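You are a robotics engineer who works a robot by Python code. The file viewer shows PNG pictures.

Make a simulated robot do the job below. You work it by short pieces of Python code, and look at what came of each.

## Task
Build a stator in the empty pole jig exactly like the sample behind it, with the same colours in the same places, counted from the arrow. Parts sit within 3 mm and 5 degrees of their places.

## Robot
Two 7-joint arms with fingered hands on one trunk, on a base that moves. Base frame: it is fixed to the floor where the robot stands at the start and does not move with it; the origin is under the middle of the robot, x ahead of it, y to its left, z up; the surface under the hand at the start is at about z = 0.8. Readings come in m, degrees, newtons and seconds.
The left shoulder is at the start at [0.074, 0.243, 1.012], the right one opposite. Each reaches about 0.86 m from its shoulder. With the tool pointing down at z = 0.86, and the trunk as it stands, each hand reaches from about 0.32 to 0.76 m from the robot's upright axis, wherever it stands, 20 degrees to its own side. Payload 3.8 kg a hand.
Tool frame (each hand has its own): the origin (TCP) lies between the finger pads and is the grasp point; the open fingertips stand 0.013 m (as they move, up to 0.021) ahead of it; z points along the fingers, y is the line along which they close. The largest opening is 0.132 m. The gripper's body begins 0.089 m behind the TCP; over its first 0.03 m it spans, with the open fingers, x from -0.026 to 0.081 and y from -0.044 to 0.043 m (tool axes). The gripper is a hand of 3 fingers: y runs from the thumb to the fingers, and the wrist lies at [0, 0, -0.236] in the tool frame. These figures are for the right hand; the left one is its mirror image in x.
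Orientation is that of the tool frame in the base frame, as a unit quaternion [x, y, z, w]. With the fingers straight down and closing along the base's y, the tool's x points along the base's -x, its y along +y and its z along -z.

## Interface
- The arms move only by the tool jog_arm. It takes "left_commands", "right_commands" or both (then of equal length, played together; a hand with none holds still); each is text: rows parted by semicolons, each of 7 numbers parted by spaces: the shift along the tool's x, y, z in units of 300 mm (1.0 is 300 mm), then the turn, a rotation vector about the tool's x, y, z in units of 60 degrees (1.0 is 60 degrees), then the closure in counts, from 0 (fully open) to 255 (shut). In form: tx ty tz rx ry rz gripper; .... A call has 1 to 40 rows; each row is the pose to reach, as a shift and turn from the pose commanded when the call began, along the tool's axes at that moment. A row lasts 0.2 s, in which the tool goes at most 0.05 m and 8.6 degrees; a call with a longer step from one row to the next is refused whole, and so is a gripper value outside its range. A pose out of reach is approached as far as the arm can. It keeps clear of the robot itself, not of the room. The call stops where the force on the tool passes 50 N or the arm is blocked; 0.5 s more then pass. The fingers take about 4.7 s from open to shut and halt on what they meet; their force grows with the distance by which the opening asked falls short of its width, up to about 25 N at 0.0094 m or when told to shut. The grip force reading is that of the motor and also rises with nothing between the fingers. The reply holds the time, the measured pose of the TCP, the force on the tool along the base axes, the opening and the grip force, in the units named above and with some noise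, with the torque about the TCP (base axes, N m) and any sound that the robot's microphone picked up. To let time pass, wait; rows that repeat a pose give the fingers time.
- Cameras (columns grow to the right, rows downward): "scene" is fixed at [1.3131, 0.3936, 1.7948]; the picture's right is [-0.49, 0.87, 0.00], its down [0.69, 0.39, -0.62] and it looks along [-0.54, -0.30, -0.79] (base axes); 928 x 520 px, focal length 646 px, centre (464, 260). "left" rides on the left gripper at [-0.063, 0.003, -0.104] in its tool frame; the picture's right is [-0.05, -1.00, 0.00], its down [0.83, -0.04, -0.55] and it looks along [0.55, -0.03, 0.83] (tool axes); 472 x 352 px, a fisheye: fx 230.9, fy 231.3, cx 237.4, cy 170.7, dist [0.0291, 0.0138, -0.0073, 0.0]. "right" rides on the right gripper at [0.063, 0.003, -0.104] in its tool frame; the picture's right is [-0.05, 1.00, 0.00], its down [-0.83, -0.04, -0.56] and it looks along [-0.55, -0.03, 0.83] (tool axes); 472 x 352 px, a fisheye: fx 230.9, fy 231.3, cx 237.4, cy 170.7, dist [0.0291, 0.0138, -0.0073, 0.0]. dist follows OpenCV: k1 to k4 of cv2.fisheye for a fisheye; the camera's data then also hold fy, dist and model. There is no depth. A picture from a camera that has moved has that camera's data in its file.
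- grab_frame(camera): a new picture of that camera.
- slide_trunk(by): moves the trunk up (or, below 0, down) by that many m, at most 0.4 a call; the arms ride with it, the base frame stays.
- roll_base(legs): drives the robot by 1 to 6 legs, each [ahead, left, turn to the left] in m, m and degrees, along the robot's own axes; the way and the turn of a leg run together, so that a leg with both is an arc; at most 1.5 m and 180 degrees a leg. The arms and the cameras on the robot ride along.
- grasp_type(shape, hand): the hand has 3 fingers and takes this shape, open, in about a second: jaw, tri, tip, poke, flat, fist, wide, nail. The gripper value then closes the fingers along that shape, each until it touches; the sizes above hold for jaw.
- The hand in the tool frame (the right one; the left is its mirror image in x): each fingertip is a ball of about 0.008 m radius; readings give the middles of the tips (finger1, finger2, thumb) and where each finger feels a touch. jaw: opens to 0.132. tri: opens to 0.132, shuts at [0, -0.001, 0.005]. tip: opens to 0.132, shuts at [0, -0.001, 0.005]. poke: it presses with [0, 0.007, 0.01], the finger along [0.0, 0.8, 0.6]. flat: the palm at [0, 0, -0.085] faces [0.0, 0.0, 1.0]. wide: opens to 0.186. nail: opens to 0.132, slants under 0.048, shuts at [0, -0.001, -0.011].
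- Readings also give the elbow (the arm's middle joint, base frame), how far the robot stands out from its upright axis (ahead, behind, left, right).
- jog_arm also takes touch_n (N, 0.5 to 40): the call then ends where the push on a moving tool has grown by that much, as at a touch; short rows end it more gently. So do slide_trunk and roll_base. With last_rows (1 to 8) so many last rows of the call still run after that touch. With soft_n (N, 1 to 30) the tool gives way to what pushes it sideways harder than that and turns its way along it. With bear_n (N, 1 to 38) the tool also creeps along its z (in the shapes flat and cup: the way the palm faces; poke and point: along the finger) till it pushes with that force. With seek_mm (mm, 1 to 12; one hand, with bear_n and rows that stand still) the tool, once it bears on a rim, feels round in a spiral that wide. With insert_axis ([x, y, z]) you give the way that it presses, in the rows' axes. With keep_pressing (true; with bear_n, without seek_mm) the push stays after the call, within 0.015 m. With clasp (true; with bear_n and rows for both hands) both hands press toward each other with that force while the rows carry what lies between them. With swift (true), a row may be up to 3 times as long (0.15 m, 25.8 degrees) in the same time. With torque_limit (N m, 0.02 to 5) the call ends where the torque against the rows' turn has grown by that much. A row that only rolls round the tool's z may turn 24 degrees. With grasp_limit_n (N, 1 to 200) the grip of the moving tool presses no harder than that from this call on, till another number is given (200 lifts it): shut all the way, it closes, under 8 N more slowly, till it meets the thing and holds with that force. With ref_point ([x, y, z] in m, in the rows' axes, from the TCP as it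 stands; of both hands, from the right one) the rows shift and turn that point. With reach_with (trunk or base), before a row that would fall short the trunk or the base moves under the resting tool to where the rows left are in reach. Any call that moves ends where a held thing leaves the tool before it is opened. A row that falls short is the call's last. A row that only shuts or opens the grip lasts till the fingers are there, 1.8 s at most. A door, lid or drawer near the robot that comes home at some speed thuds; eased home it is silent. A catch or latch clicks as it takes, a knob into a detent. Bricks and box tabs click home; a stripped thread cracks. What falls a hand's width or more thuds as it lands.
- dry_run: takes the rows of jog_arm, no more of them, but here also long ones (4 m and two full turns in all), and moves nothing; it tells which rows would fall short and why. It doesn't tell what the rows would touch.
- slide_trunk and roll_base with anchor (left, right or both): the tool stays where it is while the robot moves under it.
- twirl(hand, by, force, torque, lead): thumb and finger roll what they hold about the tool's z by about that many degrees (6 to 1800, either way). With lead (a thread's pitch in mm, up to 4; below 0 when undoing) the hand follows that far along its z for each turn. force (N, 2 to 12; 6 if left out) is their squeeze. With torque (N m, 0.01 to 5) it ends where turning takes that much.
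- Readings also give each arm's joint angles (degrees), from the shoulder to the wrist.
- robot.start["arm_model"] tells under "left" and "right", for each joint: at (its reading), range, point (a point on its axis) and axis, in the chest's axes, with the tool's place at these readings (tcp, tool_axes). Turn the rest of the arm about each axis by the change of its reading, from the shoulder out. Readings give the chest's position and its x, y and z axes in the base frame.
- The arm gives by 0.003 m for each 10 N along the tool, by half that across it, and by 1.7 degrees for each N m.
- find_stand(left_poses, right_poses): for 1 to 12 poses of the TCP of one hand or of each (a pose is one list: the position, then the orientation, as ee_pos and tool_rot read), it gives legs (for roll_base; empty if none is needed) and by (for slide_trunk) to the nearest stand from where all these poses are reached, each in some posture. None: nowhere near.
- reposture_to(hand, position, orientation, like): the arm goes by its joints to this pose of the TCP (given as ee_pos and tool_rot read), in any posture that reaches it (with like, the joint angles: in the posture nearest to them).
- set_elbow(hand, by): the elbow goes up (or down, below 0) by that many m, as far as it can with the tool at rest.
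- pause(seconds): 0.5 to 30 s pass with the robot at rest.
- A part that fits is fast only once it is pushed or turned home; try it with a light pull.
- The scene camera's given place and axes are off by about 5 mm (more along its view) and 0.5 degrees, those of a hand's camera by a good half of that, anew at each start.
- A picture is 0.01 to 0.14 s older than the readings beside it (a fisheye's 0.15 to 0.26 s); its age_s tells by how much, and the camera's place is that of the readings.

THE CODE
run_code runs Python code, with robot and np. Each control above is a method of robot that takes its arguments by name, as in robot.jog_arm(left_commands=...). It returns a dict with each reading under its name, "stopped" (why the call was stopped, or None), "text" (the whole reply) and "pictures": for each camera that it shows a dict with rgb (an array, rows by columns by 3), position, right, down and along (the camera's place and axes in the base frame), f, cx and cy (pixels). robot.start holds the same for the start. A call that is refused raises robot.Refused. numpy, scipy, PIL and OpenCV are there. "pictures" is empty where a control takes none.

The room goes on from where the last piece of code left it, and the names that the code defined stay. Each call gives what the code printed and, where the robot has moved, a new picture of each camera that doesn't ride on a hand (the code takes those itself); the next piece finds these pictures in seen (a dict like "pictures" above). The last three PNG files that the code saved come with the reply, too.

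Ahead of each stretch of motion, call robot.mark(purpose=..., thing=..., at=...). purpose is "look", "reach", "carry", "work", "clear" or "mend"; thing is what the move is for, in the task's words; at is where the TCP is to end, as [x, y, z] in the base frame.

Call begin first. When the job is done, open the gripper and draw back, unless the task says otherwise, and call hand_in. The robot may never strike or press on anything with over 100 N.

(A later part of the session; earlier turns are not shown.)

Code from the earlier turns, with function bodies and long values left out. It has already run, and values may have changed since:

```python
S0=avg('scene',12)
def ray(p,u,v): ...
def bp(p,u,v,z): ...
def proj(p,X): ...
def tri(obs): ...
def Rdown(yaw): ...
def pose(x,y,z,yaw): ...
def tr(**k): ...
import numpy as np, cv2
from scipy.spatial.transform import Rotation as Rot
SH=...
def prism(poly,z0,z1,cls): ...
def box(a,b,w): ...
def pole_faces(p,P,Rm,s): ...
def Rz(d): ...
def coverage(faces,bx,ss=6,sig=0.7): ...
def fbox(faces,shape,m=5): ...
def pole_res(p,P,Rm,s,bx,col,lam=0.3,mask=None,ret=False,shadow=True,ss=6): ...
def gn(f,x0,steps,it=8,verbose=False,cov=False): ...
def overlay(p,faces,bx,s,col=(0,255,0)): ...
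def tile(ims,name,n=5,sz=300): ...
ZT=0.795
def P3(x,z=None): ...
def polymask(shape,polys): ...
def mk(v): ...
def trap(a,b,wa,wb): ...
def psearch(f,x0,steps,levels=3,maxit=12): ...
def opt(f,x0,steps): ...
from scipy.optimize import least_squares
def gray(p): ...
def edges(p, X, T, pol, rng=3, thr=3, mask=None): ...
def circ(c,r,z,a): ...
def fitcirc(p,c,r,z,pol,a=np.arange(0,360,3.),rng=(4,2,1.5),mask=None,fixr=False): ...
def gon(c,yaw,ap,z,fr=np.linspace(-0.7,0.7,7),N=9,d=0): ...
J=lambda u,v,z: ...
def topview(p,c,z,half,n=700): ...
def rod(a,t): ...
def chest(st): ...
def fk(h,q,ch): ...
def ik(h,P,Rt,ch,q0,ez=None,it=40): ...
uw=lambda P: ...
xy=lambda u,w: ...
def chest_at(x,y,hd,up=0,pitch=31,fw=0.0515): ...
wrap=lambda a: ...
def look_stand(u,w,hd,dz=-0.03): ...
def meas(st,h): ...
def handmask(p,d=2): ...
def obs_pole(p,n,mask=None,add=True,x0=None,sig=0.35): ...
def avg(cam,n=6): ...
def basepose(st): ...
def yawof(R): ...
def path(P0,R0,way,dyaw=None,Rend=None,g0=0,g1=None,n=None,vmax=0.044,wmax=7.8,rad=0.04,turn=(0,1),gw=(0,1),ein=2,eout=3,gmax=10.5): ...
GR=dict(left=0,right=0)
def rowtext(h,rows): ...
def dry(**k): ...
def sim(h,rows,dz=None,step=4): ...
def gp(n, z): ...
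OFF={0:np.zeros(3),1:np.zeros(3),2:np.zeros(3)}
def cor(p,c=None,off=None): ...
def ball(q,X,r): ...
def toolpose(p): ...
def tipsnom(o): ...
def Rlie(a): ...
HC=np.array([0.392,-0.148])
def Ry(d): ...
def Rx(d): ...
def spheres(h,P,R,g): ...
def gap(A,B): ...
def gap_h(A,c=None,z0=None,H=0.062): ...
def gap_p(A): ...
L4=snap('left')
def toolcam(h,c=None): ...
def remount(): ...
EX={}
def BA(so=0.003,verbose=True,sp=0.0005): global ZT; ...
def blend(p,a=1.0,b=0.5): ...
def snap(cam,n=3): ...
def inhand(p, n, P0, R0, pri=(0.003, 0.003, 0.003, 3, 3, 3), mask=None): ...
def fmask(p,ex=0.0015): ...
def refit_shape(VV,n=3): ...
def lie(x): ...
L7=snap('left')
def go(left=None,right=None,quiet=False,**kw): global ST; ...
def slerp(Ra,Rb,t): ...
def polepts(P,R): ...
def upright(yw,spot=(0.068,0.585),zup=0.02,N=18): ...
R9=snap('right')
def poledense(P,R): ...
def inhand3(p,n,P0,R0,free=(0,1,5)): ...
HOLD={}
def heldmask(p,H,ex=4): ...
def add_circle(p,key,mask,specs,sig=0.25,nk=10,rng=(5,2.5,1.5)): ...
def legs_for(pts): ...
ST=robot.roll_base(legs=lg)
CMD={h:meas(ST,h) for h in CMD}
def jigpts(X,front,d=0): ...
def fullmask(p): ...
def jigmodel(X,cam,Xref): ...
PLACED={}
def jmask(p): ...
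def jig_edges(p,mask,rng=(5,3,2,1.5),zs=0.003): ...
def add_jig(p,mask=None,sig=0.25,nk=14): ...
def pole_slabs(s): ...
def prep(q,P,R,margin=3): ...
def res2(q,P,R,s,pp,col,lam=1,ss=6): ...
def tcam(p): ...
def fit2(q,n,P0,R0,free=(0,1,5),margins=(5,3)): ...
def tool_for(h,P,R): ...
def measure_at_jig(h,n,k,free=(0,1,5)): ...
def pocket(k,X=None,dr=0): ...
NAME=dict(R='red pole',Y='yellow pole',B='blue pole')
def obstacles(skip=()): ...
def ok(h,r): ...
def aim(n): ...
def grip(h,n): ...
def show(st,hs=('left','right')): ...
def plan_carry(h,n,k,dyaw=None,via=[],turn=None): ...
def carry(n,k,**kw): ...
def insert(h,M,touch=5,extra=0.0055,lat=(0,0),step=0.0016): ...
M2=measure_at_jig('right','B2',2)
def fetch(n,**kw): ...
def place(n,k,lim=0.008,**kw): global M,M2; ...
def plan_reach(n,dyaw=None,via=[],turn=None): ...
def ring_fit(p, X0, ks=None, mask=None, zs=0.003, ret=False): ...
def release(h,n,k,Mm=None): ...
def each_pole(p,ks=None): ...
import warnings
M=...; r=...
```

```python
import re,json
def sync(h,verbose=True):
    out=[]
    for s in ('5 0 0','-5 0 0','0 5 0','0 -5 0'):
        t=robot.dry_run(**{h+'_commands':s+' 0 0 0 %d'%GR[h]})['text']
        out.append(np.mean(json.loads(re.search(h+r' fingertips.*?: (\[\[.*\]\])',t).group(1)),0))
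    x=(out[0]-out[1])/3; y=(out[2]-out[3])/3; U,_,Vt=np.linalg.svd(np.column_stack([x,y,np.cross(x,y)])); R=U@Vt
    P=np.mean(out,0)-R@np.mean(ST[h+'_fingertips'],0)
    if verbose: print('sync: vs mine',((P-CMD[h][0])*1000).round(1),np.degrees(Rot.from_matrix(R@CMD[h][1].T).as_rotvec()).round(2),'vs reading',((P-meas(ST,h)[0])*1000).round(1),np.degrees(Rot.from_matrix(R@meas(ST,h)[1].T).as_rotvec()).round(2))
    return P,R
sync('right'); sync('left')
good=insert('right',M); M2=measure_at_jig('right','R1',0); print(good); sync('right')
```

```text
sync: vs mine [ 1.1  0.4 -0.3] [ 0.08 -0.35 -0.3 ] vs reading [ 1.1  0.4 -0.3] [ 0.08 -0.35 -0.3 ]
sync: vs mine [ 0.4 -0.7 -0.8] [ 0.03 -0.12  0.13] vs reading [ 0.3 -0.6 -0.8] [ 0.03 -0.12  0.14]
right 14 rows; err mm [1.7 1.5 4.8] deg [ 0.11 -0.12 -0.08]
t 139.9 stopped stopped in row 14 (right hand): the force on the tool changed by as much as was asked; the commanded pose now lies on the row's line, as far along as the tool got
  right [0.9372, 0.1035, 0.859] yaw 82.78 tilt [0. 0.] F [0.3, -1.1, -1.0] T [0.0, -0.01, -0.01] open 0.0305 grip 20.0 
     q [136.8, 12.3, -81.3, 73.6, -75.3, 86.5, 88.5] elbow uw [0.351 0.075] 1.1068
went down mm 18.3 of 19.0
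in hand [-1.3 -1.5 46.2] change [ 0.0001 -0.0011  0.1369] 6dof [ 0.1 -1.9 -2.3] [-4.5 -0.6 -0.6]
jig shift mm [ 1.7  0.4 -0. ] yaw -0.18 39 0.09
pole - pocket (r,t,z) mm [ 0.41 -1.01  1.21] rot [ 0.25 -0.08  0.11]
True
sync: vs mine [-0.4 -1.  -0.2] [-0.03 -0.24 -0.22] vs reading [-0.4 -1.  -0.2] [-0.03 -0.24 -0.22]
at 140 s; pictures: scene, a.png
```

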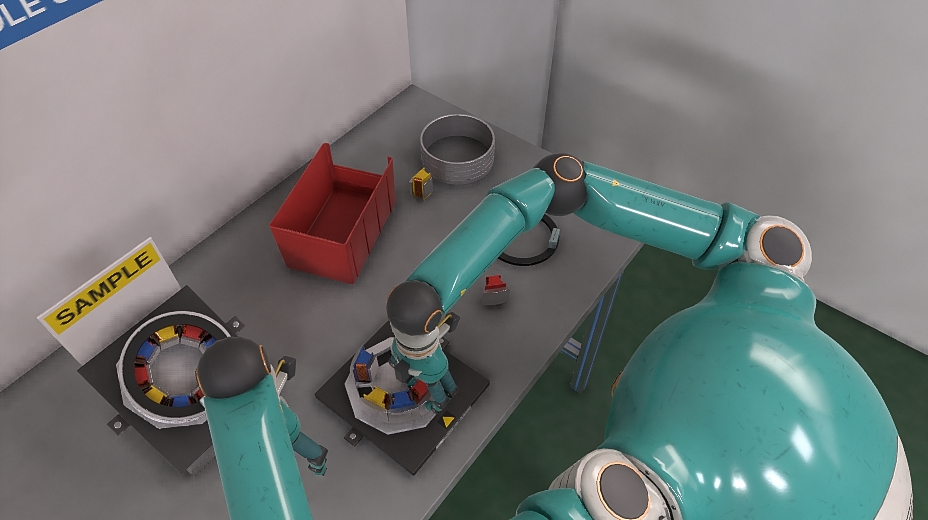

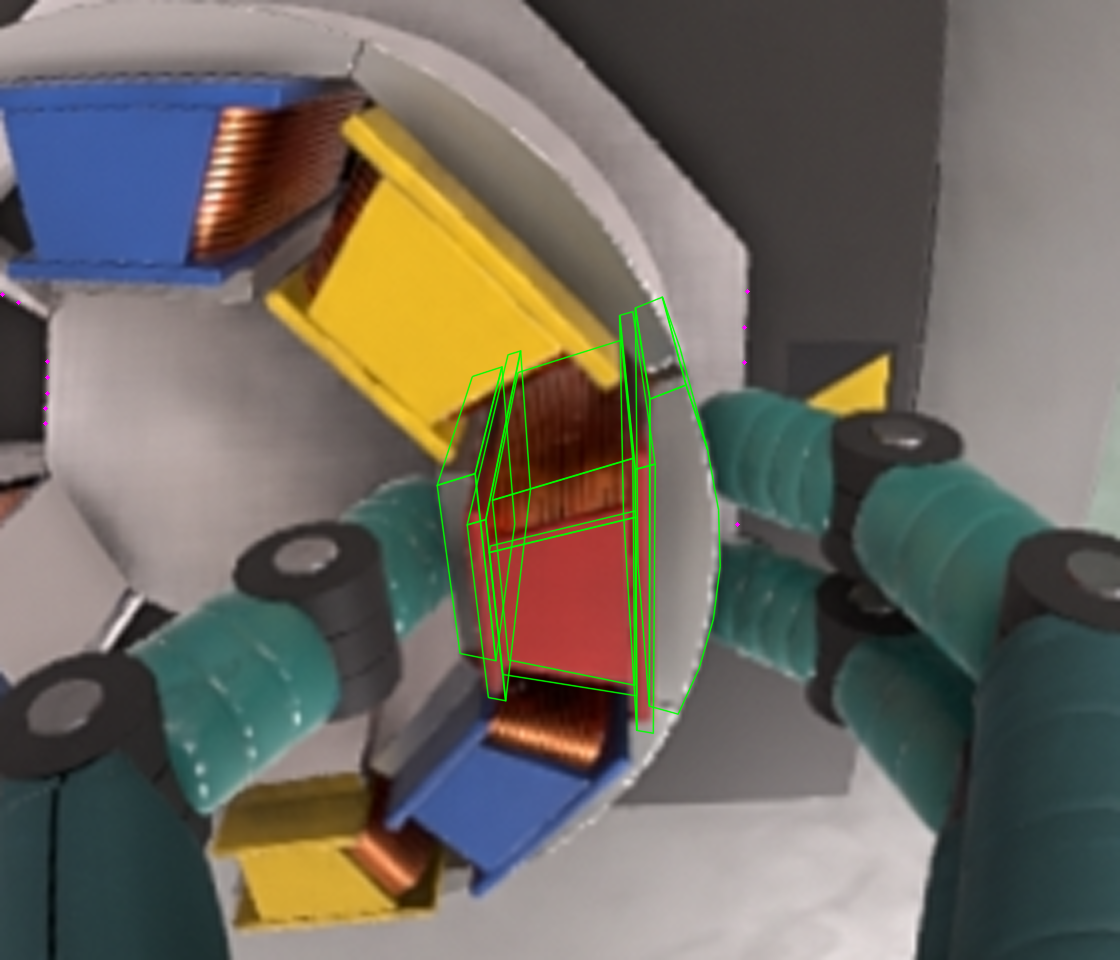

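```python
_go=go
def go(left=None,right=None,quiet=False,**kw):
    _go(left=left,right=right,quiet=quiet,**kw)
    for h,r in (('left',left),('right',right)):
        if r: CMD[h]=sync(h,verbose=False)
    return ST
CMD['right']=sync('right',False); CMD['left']=sync('left',False)
release('right','R1',0)
if fetch('R3'):
    M=carry('R3',3,dyaw=162,turn=(0.03,0.82))
    if M:
        X,nn,r=ring_fit(M['p'],EX['jig']); print('ring vs jig fit (r,t,z)',(M['Rk'].T@(X-M['X'])[:3]*1000).round(2),(X-M['X'])[3].round(2),nn,r); each_pole(M['p'])
```

```text
released 0.0483 [-0.1, -0.1, 0.4]
clear mm [8, 20, 38, 35, 49, 64, 57, 47, 43, 32, 25, 25, 25]
right 13 rows; err mm [-1.1  2.7  0.4] deg [ 0.05  0.1  -0.03]
t 143.8 stopped None
  right [0.688, 0.1036, 0.8875] yaw 39.33 tilt [-0.1   0.05] F [0.35, 0.34, -0.32] T [-0.03, -0.01, 0.0] open 0.055 grip 0.0 
     q [133.2, 55.6, -83.4, 109.1, -72.6, 85.9, 123.5] elbow uw [0.112 0.07 ] 1.137
R3 seen [ 0.6873  0.0989 39.0039] vs map [-0.0003 -0.0006 -0.358 ] err 43 free z [0. 0. 0.] cmd-meas [ 0.7 -1.4  0.1]
open 0.031 F [0.4, -0.7, 0.8] in hand [ 1.3 -1.4 44.3] 49 6dof [ 0.   0.  -0.1] [0.1 0.  0. ]
clear mm [117, 120, 130, 138, 143, 144, 143, 140, 134, 124, 112, 100, 89, 78, 68, 58, 49, 40, 33, 29, 28, 29, 25, 17, 13, 9, 7, 6, 6, 6, 6, 6, 6] left hand 0.151
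right 33 rows; err mm [-0.2 -0.9  0.7] deg [ 0.1  -0.16  0.31]
t 153.0 stopped None
  right [0.8737, 0.0213, 0.8754] yaw 202.27 tilt [0.16 0.03] F [-0.36, 0.07, -3.06] T [0.01, -0.01, 0.02] open 0.0312 grip 20.3 
     q [130.0, 16.9, -72.9, 64.0, -84.0, 95.2, -45.3] elbow uw [0.321 0.096] 1.0801
in hand [ 1.3 -1.5 44.3] change [-0.0001  0.0001  0.3263] 6dof [-0.1 -0.2 -0.2] [ 0.2  0.8 -0.2]
jig shift mm [ 0.3 -0.3  0.4] yaw 0.13 28 0.09
pole - pocket (r,t,z) mm [ 3.43  3.74 18.59] rot [-0.03  0.17  0.48]
ring vs jig fit (r,t,z) [ 0.54 -0.14  1.53] -0.16 77 0.4
  pocket 1 [ 1.83 -0.16] 19 0.23
  pocket 5 [ 0.35 -0.38] 13 0.13
  pocket 2 [ 0.65 -1.49] 15 0.13
  pocket 7 [0.88 1.37] 20 0.24
  pocket 8 [2.11 0.27] 12 0.12
at 153 s; pictures: scene, b.png, c.png, a.png
```

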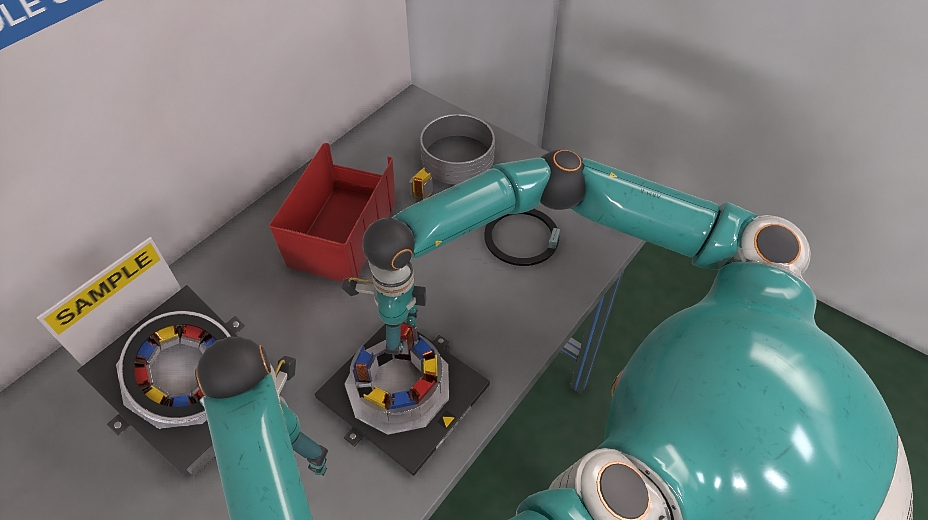

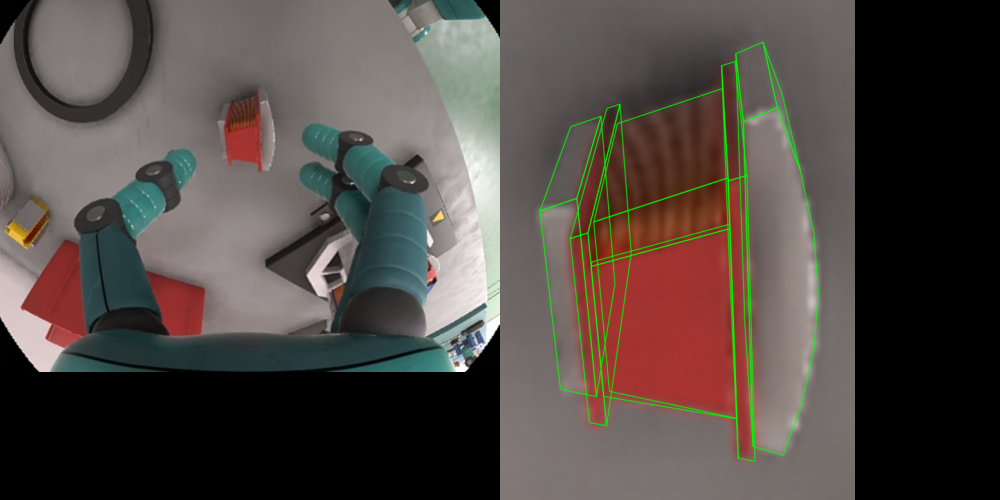

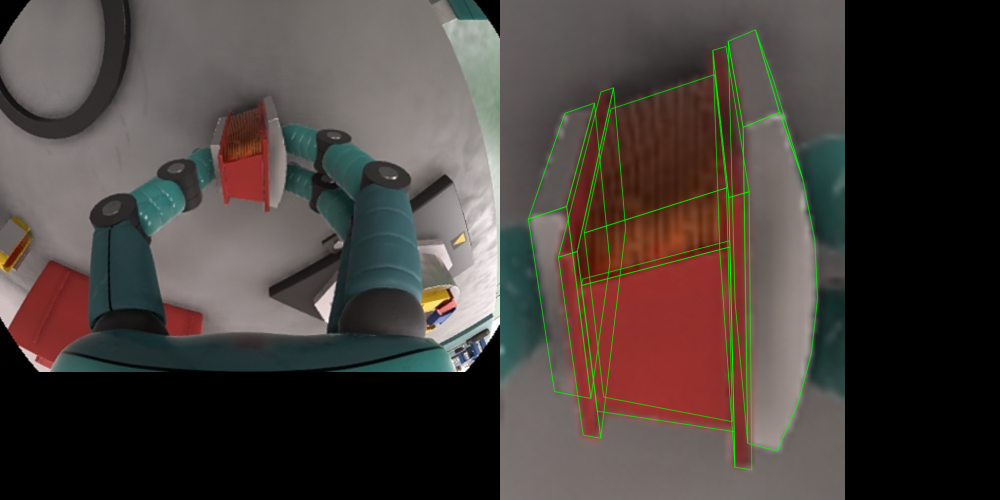

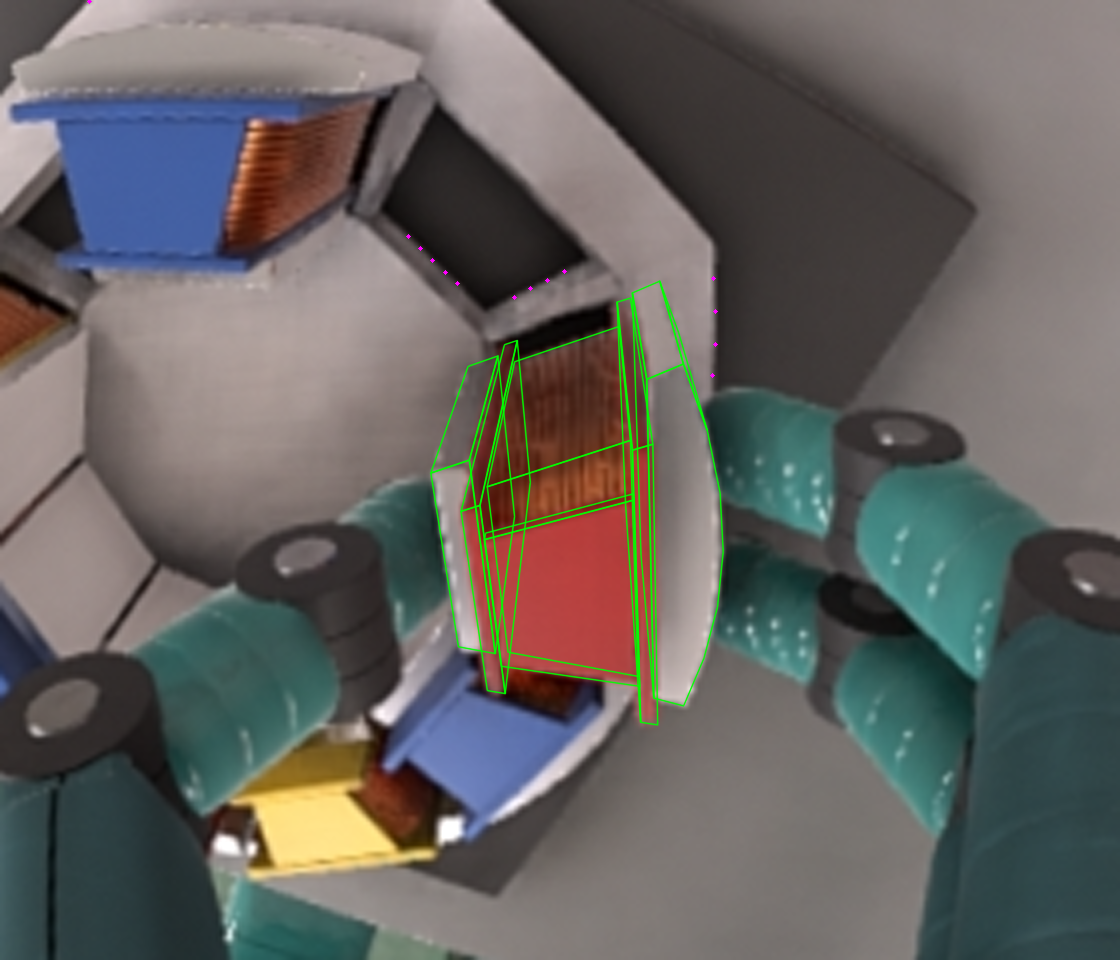

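```python
good=insert('right',M); M2=measure_at_jig('right','R3',3); print(good)
r=plan_reach('R2'); print(ok('right',r)); sim('right',r,step=2)
```

```text
right 14 rows; err mm [-0.3 -0.2  4. ] deg [-0.07 -0.19  0.14]
t 156.5 stopped stopped in row 14 (right hand): the force on the tool changed by as much as was asked; the commanded pose now lies on the row's line, as far along as the tool got
  right [0.8752, 0.0272, 0.8566] yaw 201.76 tilt [ 0.19 -0.13] F [0.0, 0.3, -1.5] T [0.02, 0.03, -0.03] open 0.0312 grip 19.8 
     q [128.3, 16.9, -73.8, 66.1, -84.9, 93.7, -43.3] elbow uw [0.316 0.096] 1.0716
went down mm 18.7 of 18.6
in hand [ 1.  -1.7 44.3] change [-0.0002 -0.0003 -0.195 ] 6dof [ 0.   0.1 -0.1] [ 0.8 -0.1  0.1]
jig shift mm [-0.1  0.2 -0.4] yaw 0.11 26 0.08
pole - pocket (r,t,z) mm [-0.2  -0.54  0.81] rot [ 0.1   0.1  -0.18]
True
clear mm [12, 23, 36, 40, 66, 99, 136, 174, 214, 193, 159, 126, 96, 69, 54, 45, 32, 25, 25, 25]
True
0 [129.  17. -73.  66. -84.  95. -43.] 0.0 tcp [0.599 0.192] 0.869 el [0.317 0.095] 1.078
2 [133.  22. -70.  70. -81.  99. -46.] 0.0 tcp [0.575 0.186] 0.922 el [0.295 0.096] 1.105
4 [128.  36. -68.  90. -79. 100. -49.] 0.0 tcp [0.498 0.167] 0.921 el [0.212 0.103] 1.101
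6 [124.  49. -65. 104. -77. 101. -56.] 0.0 tcp [0.422 0.148] 0.92 el [0.134 0.09 ] 1.095
8 [119.  63. -61. 116. -75. 101. -67.] 0.0 tcp [0.345 0.128] 0.92 el [0.061 0.058] 1.091
10 [114.  78. -57. 123. -72. 101. -82.] 0.0 tcp [0.268 0.109] 0.919 el [-0.005  0.004] 1.091
12 [ 107.   94.  -53.  127.  -69.   98. -103.] 0.0 tcp [0.191 0.089] 0.918 el [-0.055 -0.072] 1.101
14 [ 101.  111.  -53.  127.  -67.   94. -128.] 0.0 tcp [0.114 0.07 ] 0.917 el [-0.078 -0.158] 1.124
16 [  98.  118.  -57.  127.  -68.   87. -139.] 0.0 tcp [0.077 0.061] 0.897 el [-0.078 -0.195] 1.136
18 [  97.  118.  -58.  127.  -69.   86. -139.] 0.0 tcp [0.077 0.061] 0.887 el [-0.078 -0.194] 1.135
19 [  97.  118.  -58.  127.  -69.   86. -139.] 0.0 tcp [0.077 0.061] 0.887 el [-0.078 -0.194] 1.135
at 156 s; pictures: scene, a.png
```

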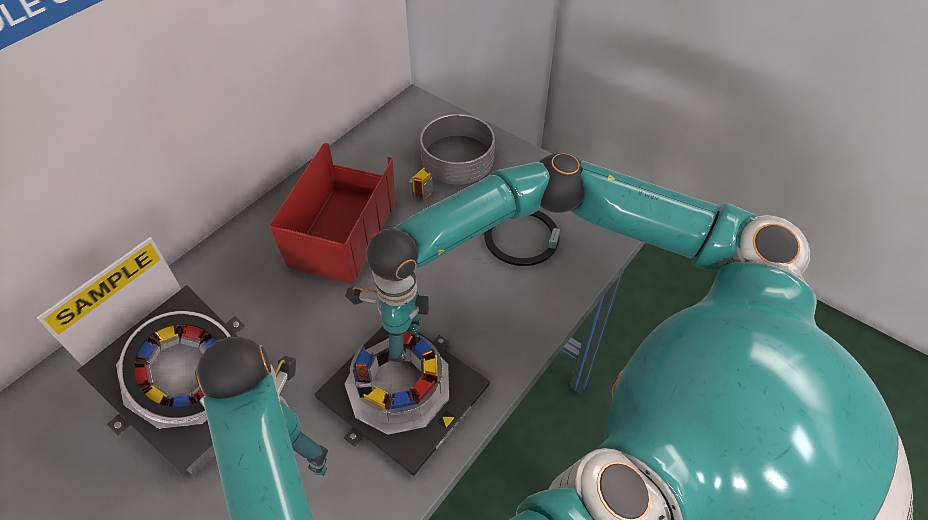

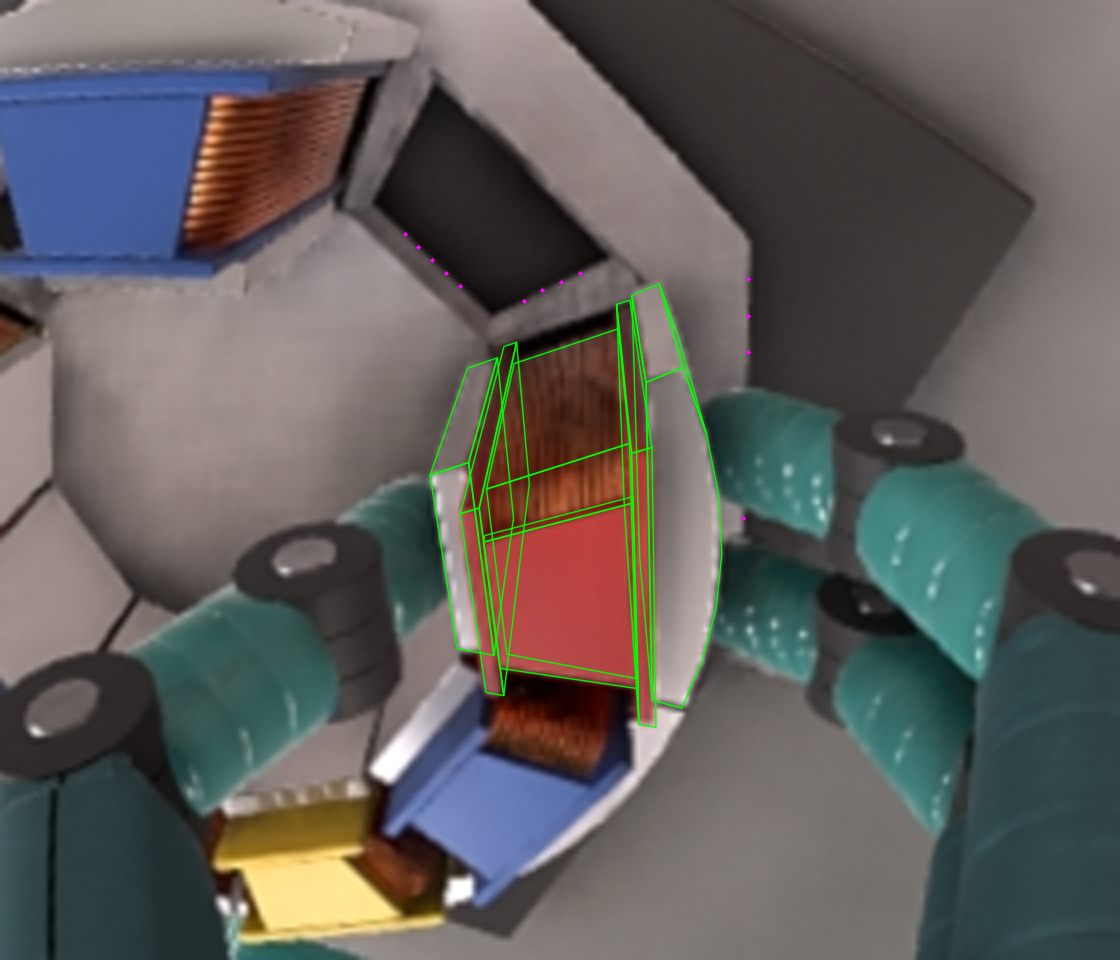

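```python
release('right','R3',3,M2)
print(fetch('R2'))
look_stand(0.475,-0.235,-96); look_stand(0.47,-0.225,-98.8)
for u,w,hd in ((0.475,-0.235,-96),(0.47,-0.225,-98.8),(0.475,-0.235,-98.8)):
    ch=chest_at(*xy(u,w),hd)
    for P,z,a in ((HC,0.83,200),(HC,0.92,200),(EX['jig'],0.93,200),(pocket(6,dr=0.022)[0],0.945,322)):
        q,e,el=ik('right',np.r_[P[:2],z],Rdown(a),ch,[120,40,-50,80,-60,100,0],ez=z+0.22); print(u,w,z,q.round(),round(e,4),uw(el).round(2))
```

```text
released 0.048 [0.2, 0.4, -1.1]
clear mm [7, 20, 36, 40, 66, 99, 136, 175, 215, 193, 159, 126, 96, 69, 54, 45, 32, 25, 25, 25]
right 20 rows; err mm [ 0.8  0.8 -1. ] deg [0.   0.   0.01]
t 161.7 stopped None
  right [0.3794, 0.2344, 0.8861] yaw 257.48 tilt [ 0. -0.] F [0.02, -0.51, 0.56] T [-0.02, -0.03, 0.01] open 0.0554 grip 0.1 
     q [96.9, 118.1, -58.4, 127.6, -69.1, 85.6, -139.4] elbow uw [-0.08  -0.197] 1.1326
R2 seen [  0.3778   0.2356 256.2107] vs map [-0.0012  0.     -1.2658] err 119 free z [ 0.1 -1.7 -4.5] cmd-meas [-0.6 -0.9  0.5]
open 0.0322 F [0.2, -0.3, -0.5] in hand [ 0.1 -1.6 45.5] 105 6dof [-0.1 -0.8 -1.7] [0.4 0.2 0.2]
True
stand 0.475 -0.235 -96 0.815 0.468
   B1: j2 94 j4 103 j7 160 j2 101 j4 100 j7 157 d0.64 | R1: j2 125 j4 125 j7 154! j2 120 j4 122 j7 151 d0.56 | R2: j2 139 j4 142 j7 -139 j2 138 j4 137 j7 -144 d0.50
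   Y1: j2 93 j4 144 j7 61! j2 104 j4 144 j7 55! d0.37 | R3: j2 58 j4 128 j7 141 j2 62 j4 124 j7 137 d0.39 | B2: j2 47 j4 141 j7 25 j2 52 j4 136 j7 21 d0.29
   Y2: j2 55 j4 64 j7 -143 j2 56 j4 59 j7 -147 d0.69 | hous: j2 63 j4 55 j7 -79 j2 64 j4 49 j7 -83 d0.75 | bus: j2 92 j4 139 j7 52 j2 101 j4 135 j7 48 d0.45
   p81R: j2 13 j4 93 j7 108 j2 17 j4 89 j7 105 d0.39 | p121Y: j2 20 j4 99 j7 68 j2 24 j4 95 j7 65 d0.38 | p161B: j2 24 j4 98 j7 22 j2 28 j4 94 j7 19 d0.41
   p201R: j2 24 j4 89 j7 -25 j2 27 j4 86 j7 -28 d0.45 | p241Y: j2 18 j4 77 j7 -71 j2 21 j4 73 j7 -74 d0.48 | p281B: j2 10 j4 66 j7 -114 j2 13 j4 62 j7 -117 d0.50
   p321R: j2 5 j4 63 j7 -152 j2 8 j4 58 j7 -155 d0.49 | p1Y: j2 4 j4 69 j7 174 j2 7 j4 65 j7 171 d0.46 | p41B: j2 7 j4 81 j7 143 j2 11 j4 77 j7 140 d0.42
   Lp161: j2 60 j4 126 j7 169 j2 64 j4 122 j7 166 d0.41 | Lp281: j2 70 j4 117 j7 -90 j2 74 j4 113 j7 -94 d0.50 | Lp41: j2 79 j4 138 j7 40 j2 85 j4 133 j7 36 d0.42
stand 0.47 -0.225 -98.8 0.809 0.459
   B1: j2 91 j4 104 j7 162 j2 97 j4 101 j7 159 d0.62 | R1: j2 96 j4 123 j7 158 j2 116 j4 122 j7 153 d0.55 | R2: j2 136 j4 143 j7 -137 j2 133 j4 138 j7 -141 d0.49
   Y1: j2 90 j4 144 j7 63! j2 98 j4 144 j7 58! d0.36 | R3: j2 53 j4 127 j7 141 j2 57 j4 123 j7 138 d0.38 | B2: j2 42 j4 140 j7 26 j2 47 j4 135 j7 22 d0.28
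   Y2: j2 51 j4 64 j7 -143 j2 52 j4 59 j7 -146 d0.68 | hous: j2 60 j4 55 j7 -78 j2 60 j4 49 j7 -82 d0.74 | bus: j2 88 j4 139 j7 55 j2 96 j4 135 j7 50 d0.44
   p81R: j2 9 j4 90 j7 107 j2 13 j4 86 j7 104 d0.38 | p121Y: j2 16 j4 97 j7 67 j2 20 j4 93 j7 64 d0.38 | p161B: j2 20 j4 96 j7 21 j2 24 j4 92 j7 19 d0.40
   p201R: j2 19 j4 87 j7 -25 j2 23 j4 83 j7 -28 d0.44 | p241Y: j2 13 j4 74 j7 -72 j2 16 j4 70 j7 -75 d0.47 | p281B: j2 5 j4 63 j7 -115 j2 8 j4 58 j7 -119 d0.49
   p321R: j2 0 j4 59 j7 -153 j2 3 j4 54 j7 -157 d0.48 | p1Y: j2 0 j4 66 j7 173 j2 3 j4 61 j7 169 d0.45 | p41B: j2 3 j4 78 j7 142 j2 7 j4 74 j7 139 d0.41
   Lp161: j2 65 j4 131 j7 172 j2 69 j4 127 j7 168 d0.40 | Lp281: j2 76 j4 121 j7 -89 j2 80 j4 118 j7 -92 d0.49 | Lp41: j2 84 j4 142 j7 41 j2 91 j4 137 j7 37 d0.41
0.475 -0.235 0.83 [112.  65. -72.  57. -87.  93. -99.] 0.0 [0.07 0.15]
0.475 -0.235 0.92 [ 137.   64. -107.   51.  -64.   91. -104.] 0.0 [0.1  0.14]
0.475 -0.235 0.93 [143.  20. -78.  80. -69.  91. -25.] 0.0 [0.35 0.16]
0.475 -0.235 0.945 [ 153.    5.  -92.   48.  -55.   90. -165.] 0.0 [0.43 0.1 ]
0.47 -0.225 0.83 [113.  62. -72.  57. -87.  93. -97.] 0.0 [0.07 0.15]
0.47 -0.225 0.92 [ 137.   61. -106.   51.  -64.   91. -103.] 0.0 [0.09 0.14]
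0.47 -0.225 0.93 [144.  16. -77.  77. -69.  91. -26.] 0.0 [0.35 0.15]
0.47 -0.225 0.945 [ 156.   -1.  -96.   42.  -50.   89. -168.] 0.0 [0.44 0.09]
0.475 -0.235 0.83 [ 114.   60.  -73.   52.  -87.   93. -101.] 0.0 [0.08 0.14]
0.475 -0.235 0.92 [ 137.   58. -110.   45.  -60.   90. -107.] 0.0 [0.11 0.14]
0.475 -0.235 0.93 [144.  16. -78.  76. -69.  91. -27.] 0.0 [0.35 0.14]
0.475 -0.235 0.945 [ 156.   -1.  -98.   41.  -48.   89. -170.] 0.0 [0.44 0.08]
at 164 s; pictures: scene, b.png, c.png
```

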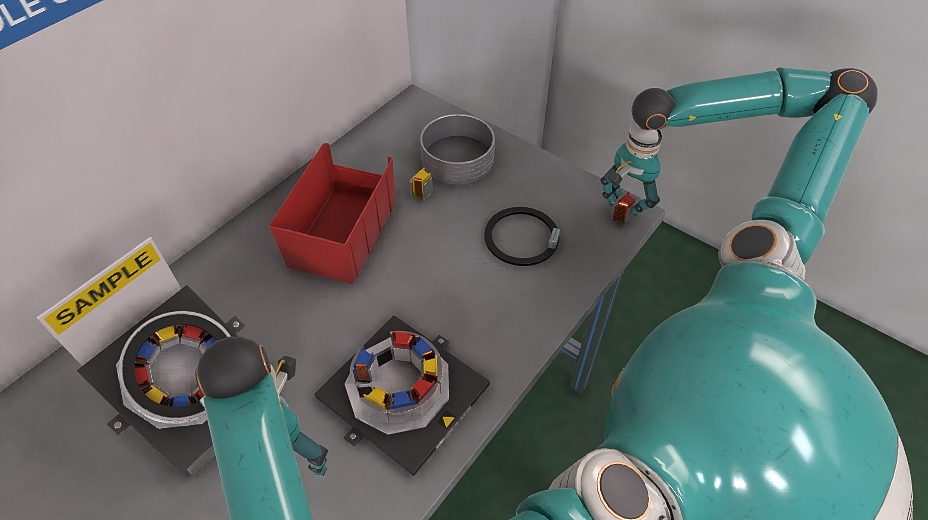

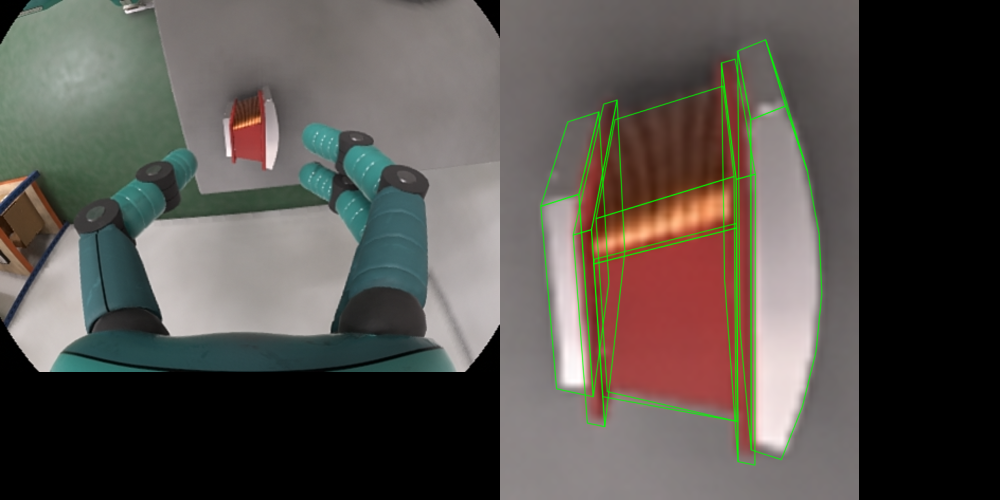

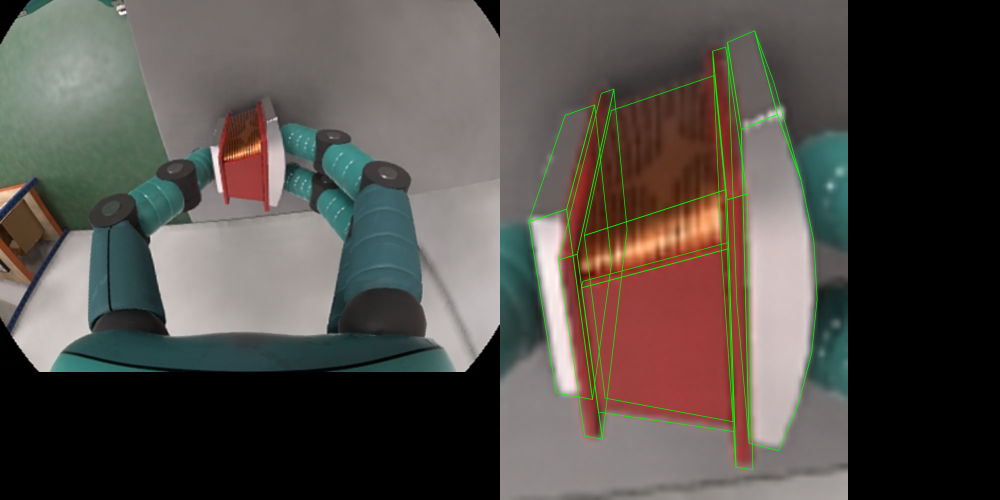

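```python
SC=(0.475,-0.229,-95.5)
Pk,Rk=pocket(6,dr=0.02); Pt,Rt=tool_for('right',Pk,Rk); Pt[2]=0.94
b,hd=basepose(ST); Rb=Rz(hd-SC[2]); Pn=np.r_[b,0]+Rb@(Pt-np.r_[xy(*SC[:2]),0]); Rn=Rb@Rt
P0=CMD['right'][0]
r=path(*CMD['right'],[np.r_[P0[:2],0.935],Pn],Rend=Rn,g0=215,turn=(0.1,1),vmax=0.042)
if ok('right',r):
    robot.mark(purpose='carry',thing='red pole',at=tool_for('right',*pocket(6))[0].tolist()); go(right=r)
    lg=legs_for([SC]); print(lg)
    ST=robot.roll_base(legs=lg); show(ST); print(basepose(ST),uw(basepose(ST)[0]),Pt)
    STAND=4; OFF[4]=np.zeros(3); CMD={h:sync(h,False) for h in CMD}
    p=snap('right'); X=jig_edges(p,jmask(p),rng=(6,3,2,1.5)); print('jig',X[0][:4]-EX['jig'][:4],X[3].sum(),X[5]); Y=ring_fit(p,EX['jig']); print('ring',Y[0][:4]-EX['jig'][:4],Y[1:]); print(CMD['right'][0]-toolpose(p)[0])
    tile([p['rgb']],'a.png',n=1,sz=940); R20=p
```

```text
right 19 rows; err mm [ 0.6 -0.4  0.7] deg [-0.29  0.29  0.18]
t 168.1 stopped None
  right [0.9616, 0.0725, 0.9407] yaw 318.41 tilt [-0.27 -0.25] F [0.9, 0.1, -2.6] T [-0.03, 0.05, -0.02] open 0.031 grip 19.5 
     q [141.0, 4.1, -69.5, 51.7, -79.6, 100.0, -157.3] elbow uw [0.396 0.05 ] 1.1222
[[0.0818, 0.0092, 3.3]]
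t 169.5 stopped None
  left [1.1764, -0.0443, 0.9534] yaw 284.82 tilt [-0.01  0.11] F [-0.2, 0.0, 0.6] T [0.04, 0.02, 0.02] open 0.0831 grip 0.0 
     q [134.9, 102.7, -88.1, 101.7, -71.6, 99.7, -130.8] elbow uw [ 1.008 -0.057] 1.1319
  right [0.9871, -0.001, 0.9401] yaw 321.34 tilt [-0.05  0.1 ] F [-0.8, -0.1, -3.5] T [0.0, -0.01, -0.02] open 0.031 grip 19.7 
     q [140.9, 4.2, -69.4, 51.7, -79.4, 100.0, -157.4] elbow uw [0.429 0.138] 1.1204
(array([0.8132, 0.4617]), np.float64(-95.6530094588845)) [ 0.4739 -0.2284] [ 0.9881 -0.0007  0.94  ]
jig [ 0.0015 -0.0018 -0.0006 -0.0001] 15 0.07631775984714427
ring [ 0.0014 -0.0014 -0.      0.1474] (np.int64(92), 0.23)
[-0.0011  0.0006  0.    ]
at 170 s; pictures: scene, a.png
```

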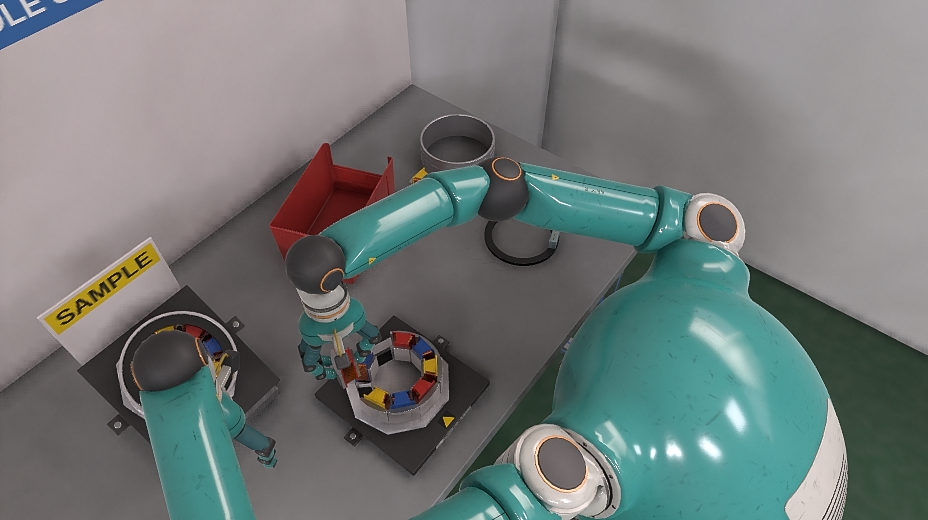

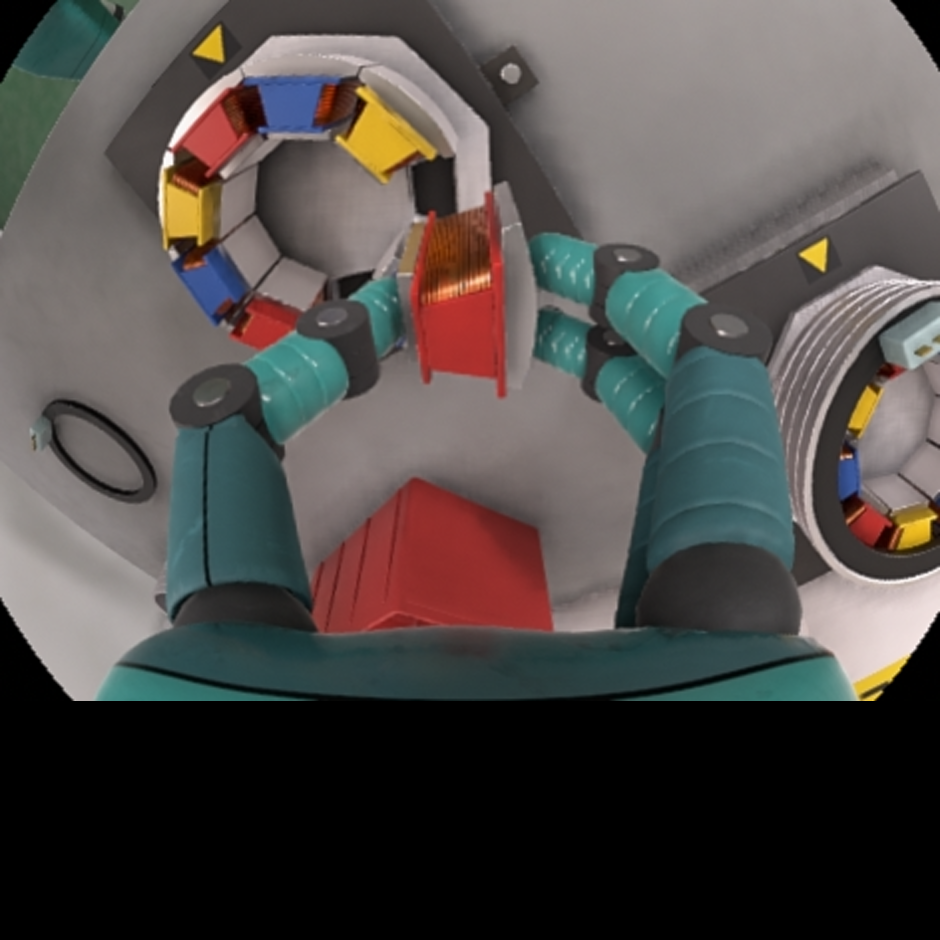

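```python
def refine(M,k):
    Y,nn,r=ring_fit(M['p'],EX['jig']); Y=Y.copy(); Y[2]-=0.0011
    d=pocket(k,Y)[0]-pocket(k,M['X'])[0]; print('ring vs jig (r,t,z)',(M['Rk'].T@d*1000).round(2),nn,r)
    M['dP']=M['dP']+0.5*d; print('final offset',(M['Rk'].T@-M['dP']*1000).round(2)); return M
Pk,Rk=pocket(6,dr=0.010); Pt,Rt=tool_for('right',Pk+[0.0004,-0.001,0.018],Rk)
r=path(*CMD['right'],[Pt],Rend=Rt,g0=215,vmax=0.02,ein=1,eout=3)+[(Pt,Rt,215)]*2
if ok('right',r):
    go(right=r); M=refine(measure_at_jig('right','R2',6),6)
```

```text
right 8 rows; err mm [-0.5 -0.2 -0.5] deg [ 0.11 -0.04 -0.18]
t 171.2 stopped None
  right [0.9802, 0.0043, 0.8754] yaw 321.34 tilt [0.05 0.15] F [0.01, -0.22, -3.29] T [-0.01, -0.02, -0.01] open 0.031 grip 20.3 
     q [134.0, 5.9, -72.7, 60.9, -82.7, 94.4, -152.7] elbow uw [0.411 0.156] 1.087
in hand [ 0.3 -1.5 45.5] change [ 0.0001  0.0002 -0.4431] 6dof [-0.  -0.7 -1.4] [ 0.5  0.3 -0. ]
jig shift mm [ 0.6 -0.9 -0.3] yaw 0.05 12 0.09
pole - pocket (r,t,z) mm [10.09 -0.1  17.88] rot [ 0.07  0.03 -0.67]
ring vs jig (r,t,z) [-0.59  0.25  0.31] 94 0.36
final offset [10.38 -0.23 17.72]
at 171 s; pictures: scene, a.png
```

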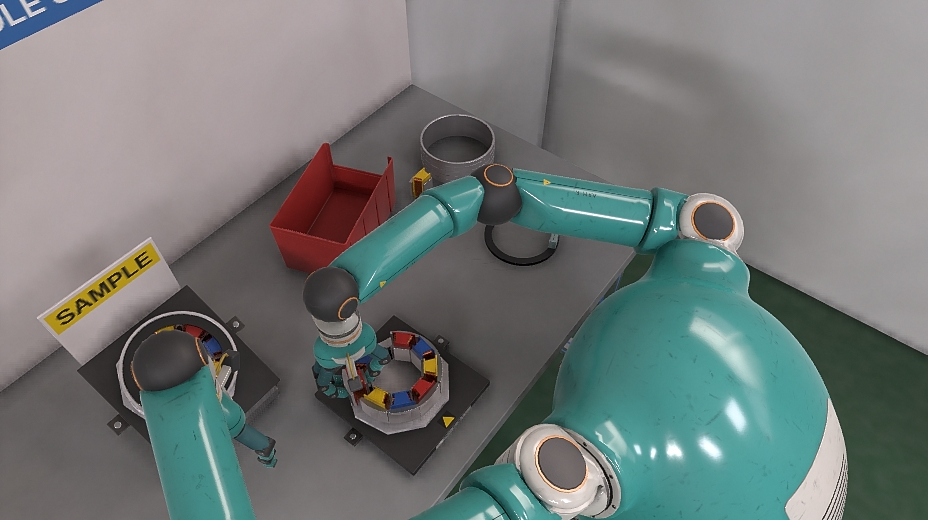

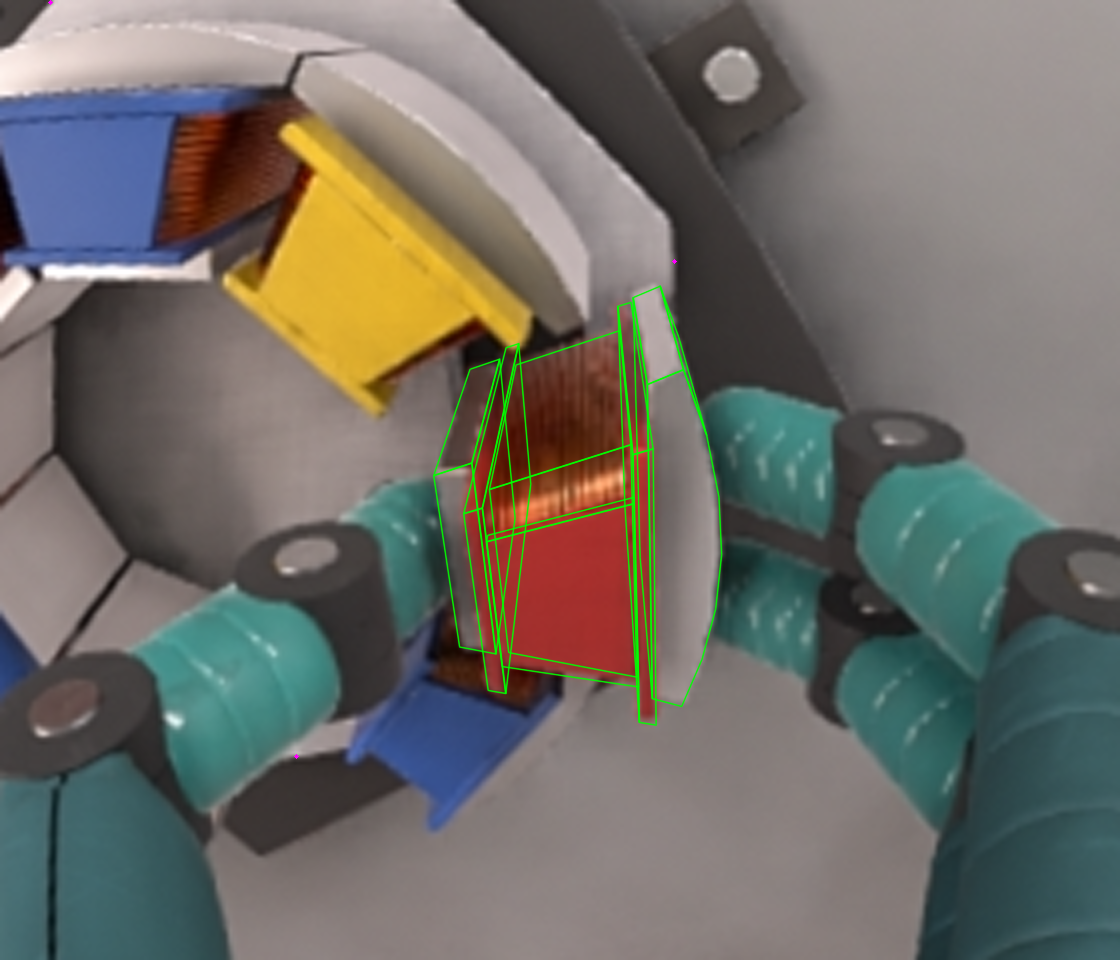

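```python
good=insert('right',M,lat=(0,0.0003)); M2=measure_at_jig('right','R2',6); print(good)
def marks(p,pts,bx,s):
    q=cor(p); im=overlay(q,[],bx,s)
    for i,P in enumerate(pts):
        u=((proj(q,P)-bx[:2])*s).astype(int); cv2.circle(im,(int(u[0]),int(u[1])),4,(0,255,0),1); cv2.putText(im,str(i),(int(u[0])+4,int(u[1])),0,0.6,(0,255,0),1)
    return im
s0=cor(S0); zt=0.925
pts=[bp(s0,*uv,z) for uv,z in [((352,283),ZT),((288,266),ZT),((347,245),zt),((271,225),zt),((327,143),zt),((390,157),zt),((395,205),ZT)]]
print([uw(P).round(3) for P in pts])
tile([marks(L7,pts,(0,0,280,260),3),marks(L4,pts,(0,30,220,250),4),marks(S0,pts,(260,130,450,300),4),marks(R9,pts,(110,0,280,90),5)],'b.png',n=2,sz=780)
```

```text
right 15 rows; err mm [-0.2 -0.   5.4] deg [-0.01 -0.08 -0.19]
t 174.8 stopped stopped in row 15 (right hand): the force on the tool changed by as much as was asked; the commanded pose now lies on the row's line, as far along as the tool got
  right [0.9726, 0.0112, 0.8593] yaw 321.80 tilt [0.1  0.05] F [0.8, -0.2, -2.3] T [-0.02, 0.01, -0.02] open 0.031 grip 20.0 
     q [131.9, 7.9, -73.6, 66.1, -83.6, 93.0, -150.6] elbow uw [0.401 0.163] 1.0765
went down mm 16.3 of 17.7
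in hand [-1.  -1.5 45.5] change [ 0.     -0.0013 -0.0368] 6dof [ 0.2 -1.7 -3. ] [-3.8 -0.4 -0.3]
jig shift mm [1.  0.1 0.4] yaw 0.07 16 0.05
pole - pocket (r,t,z) mm [-0.   -1.79  1.13] rot [ 0.05 -0.07 -0.28]
True
[array([0.538, 0.383]), array([0.586, 0.51 ]), array([0.54, 0.37]), array([0.591, 0.51 ]), array([0.376, 0.587]), array([0.328, 0.461]), array([0.337, 0.455])]
at 175 s; pictures: scene, a.png, b.png
```

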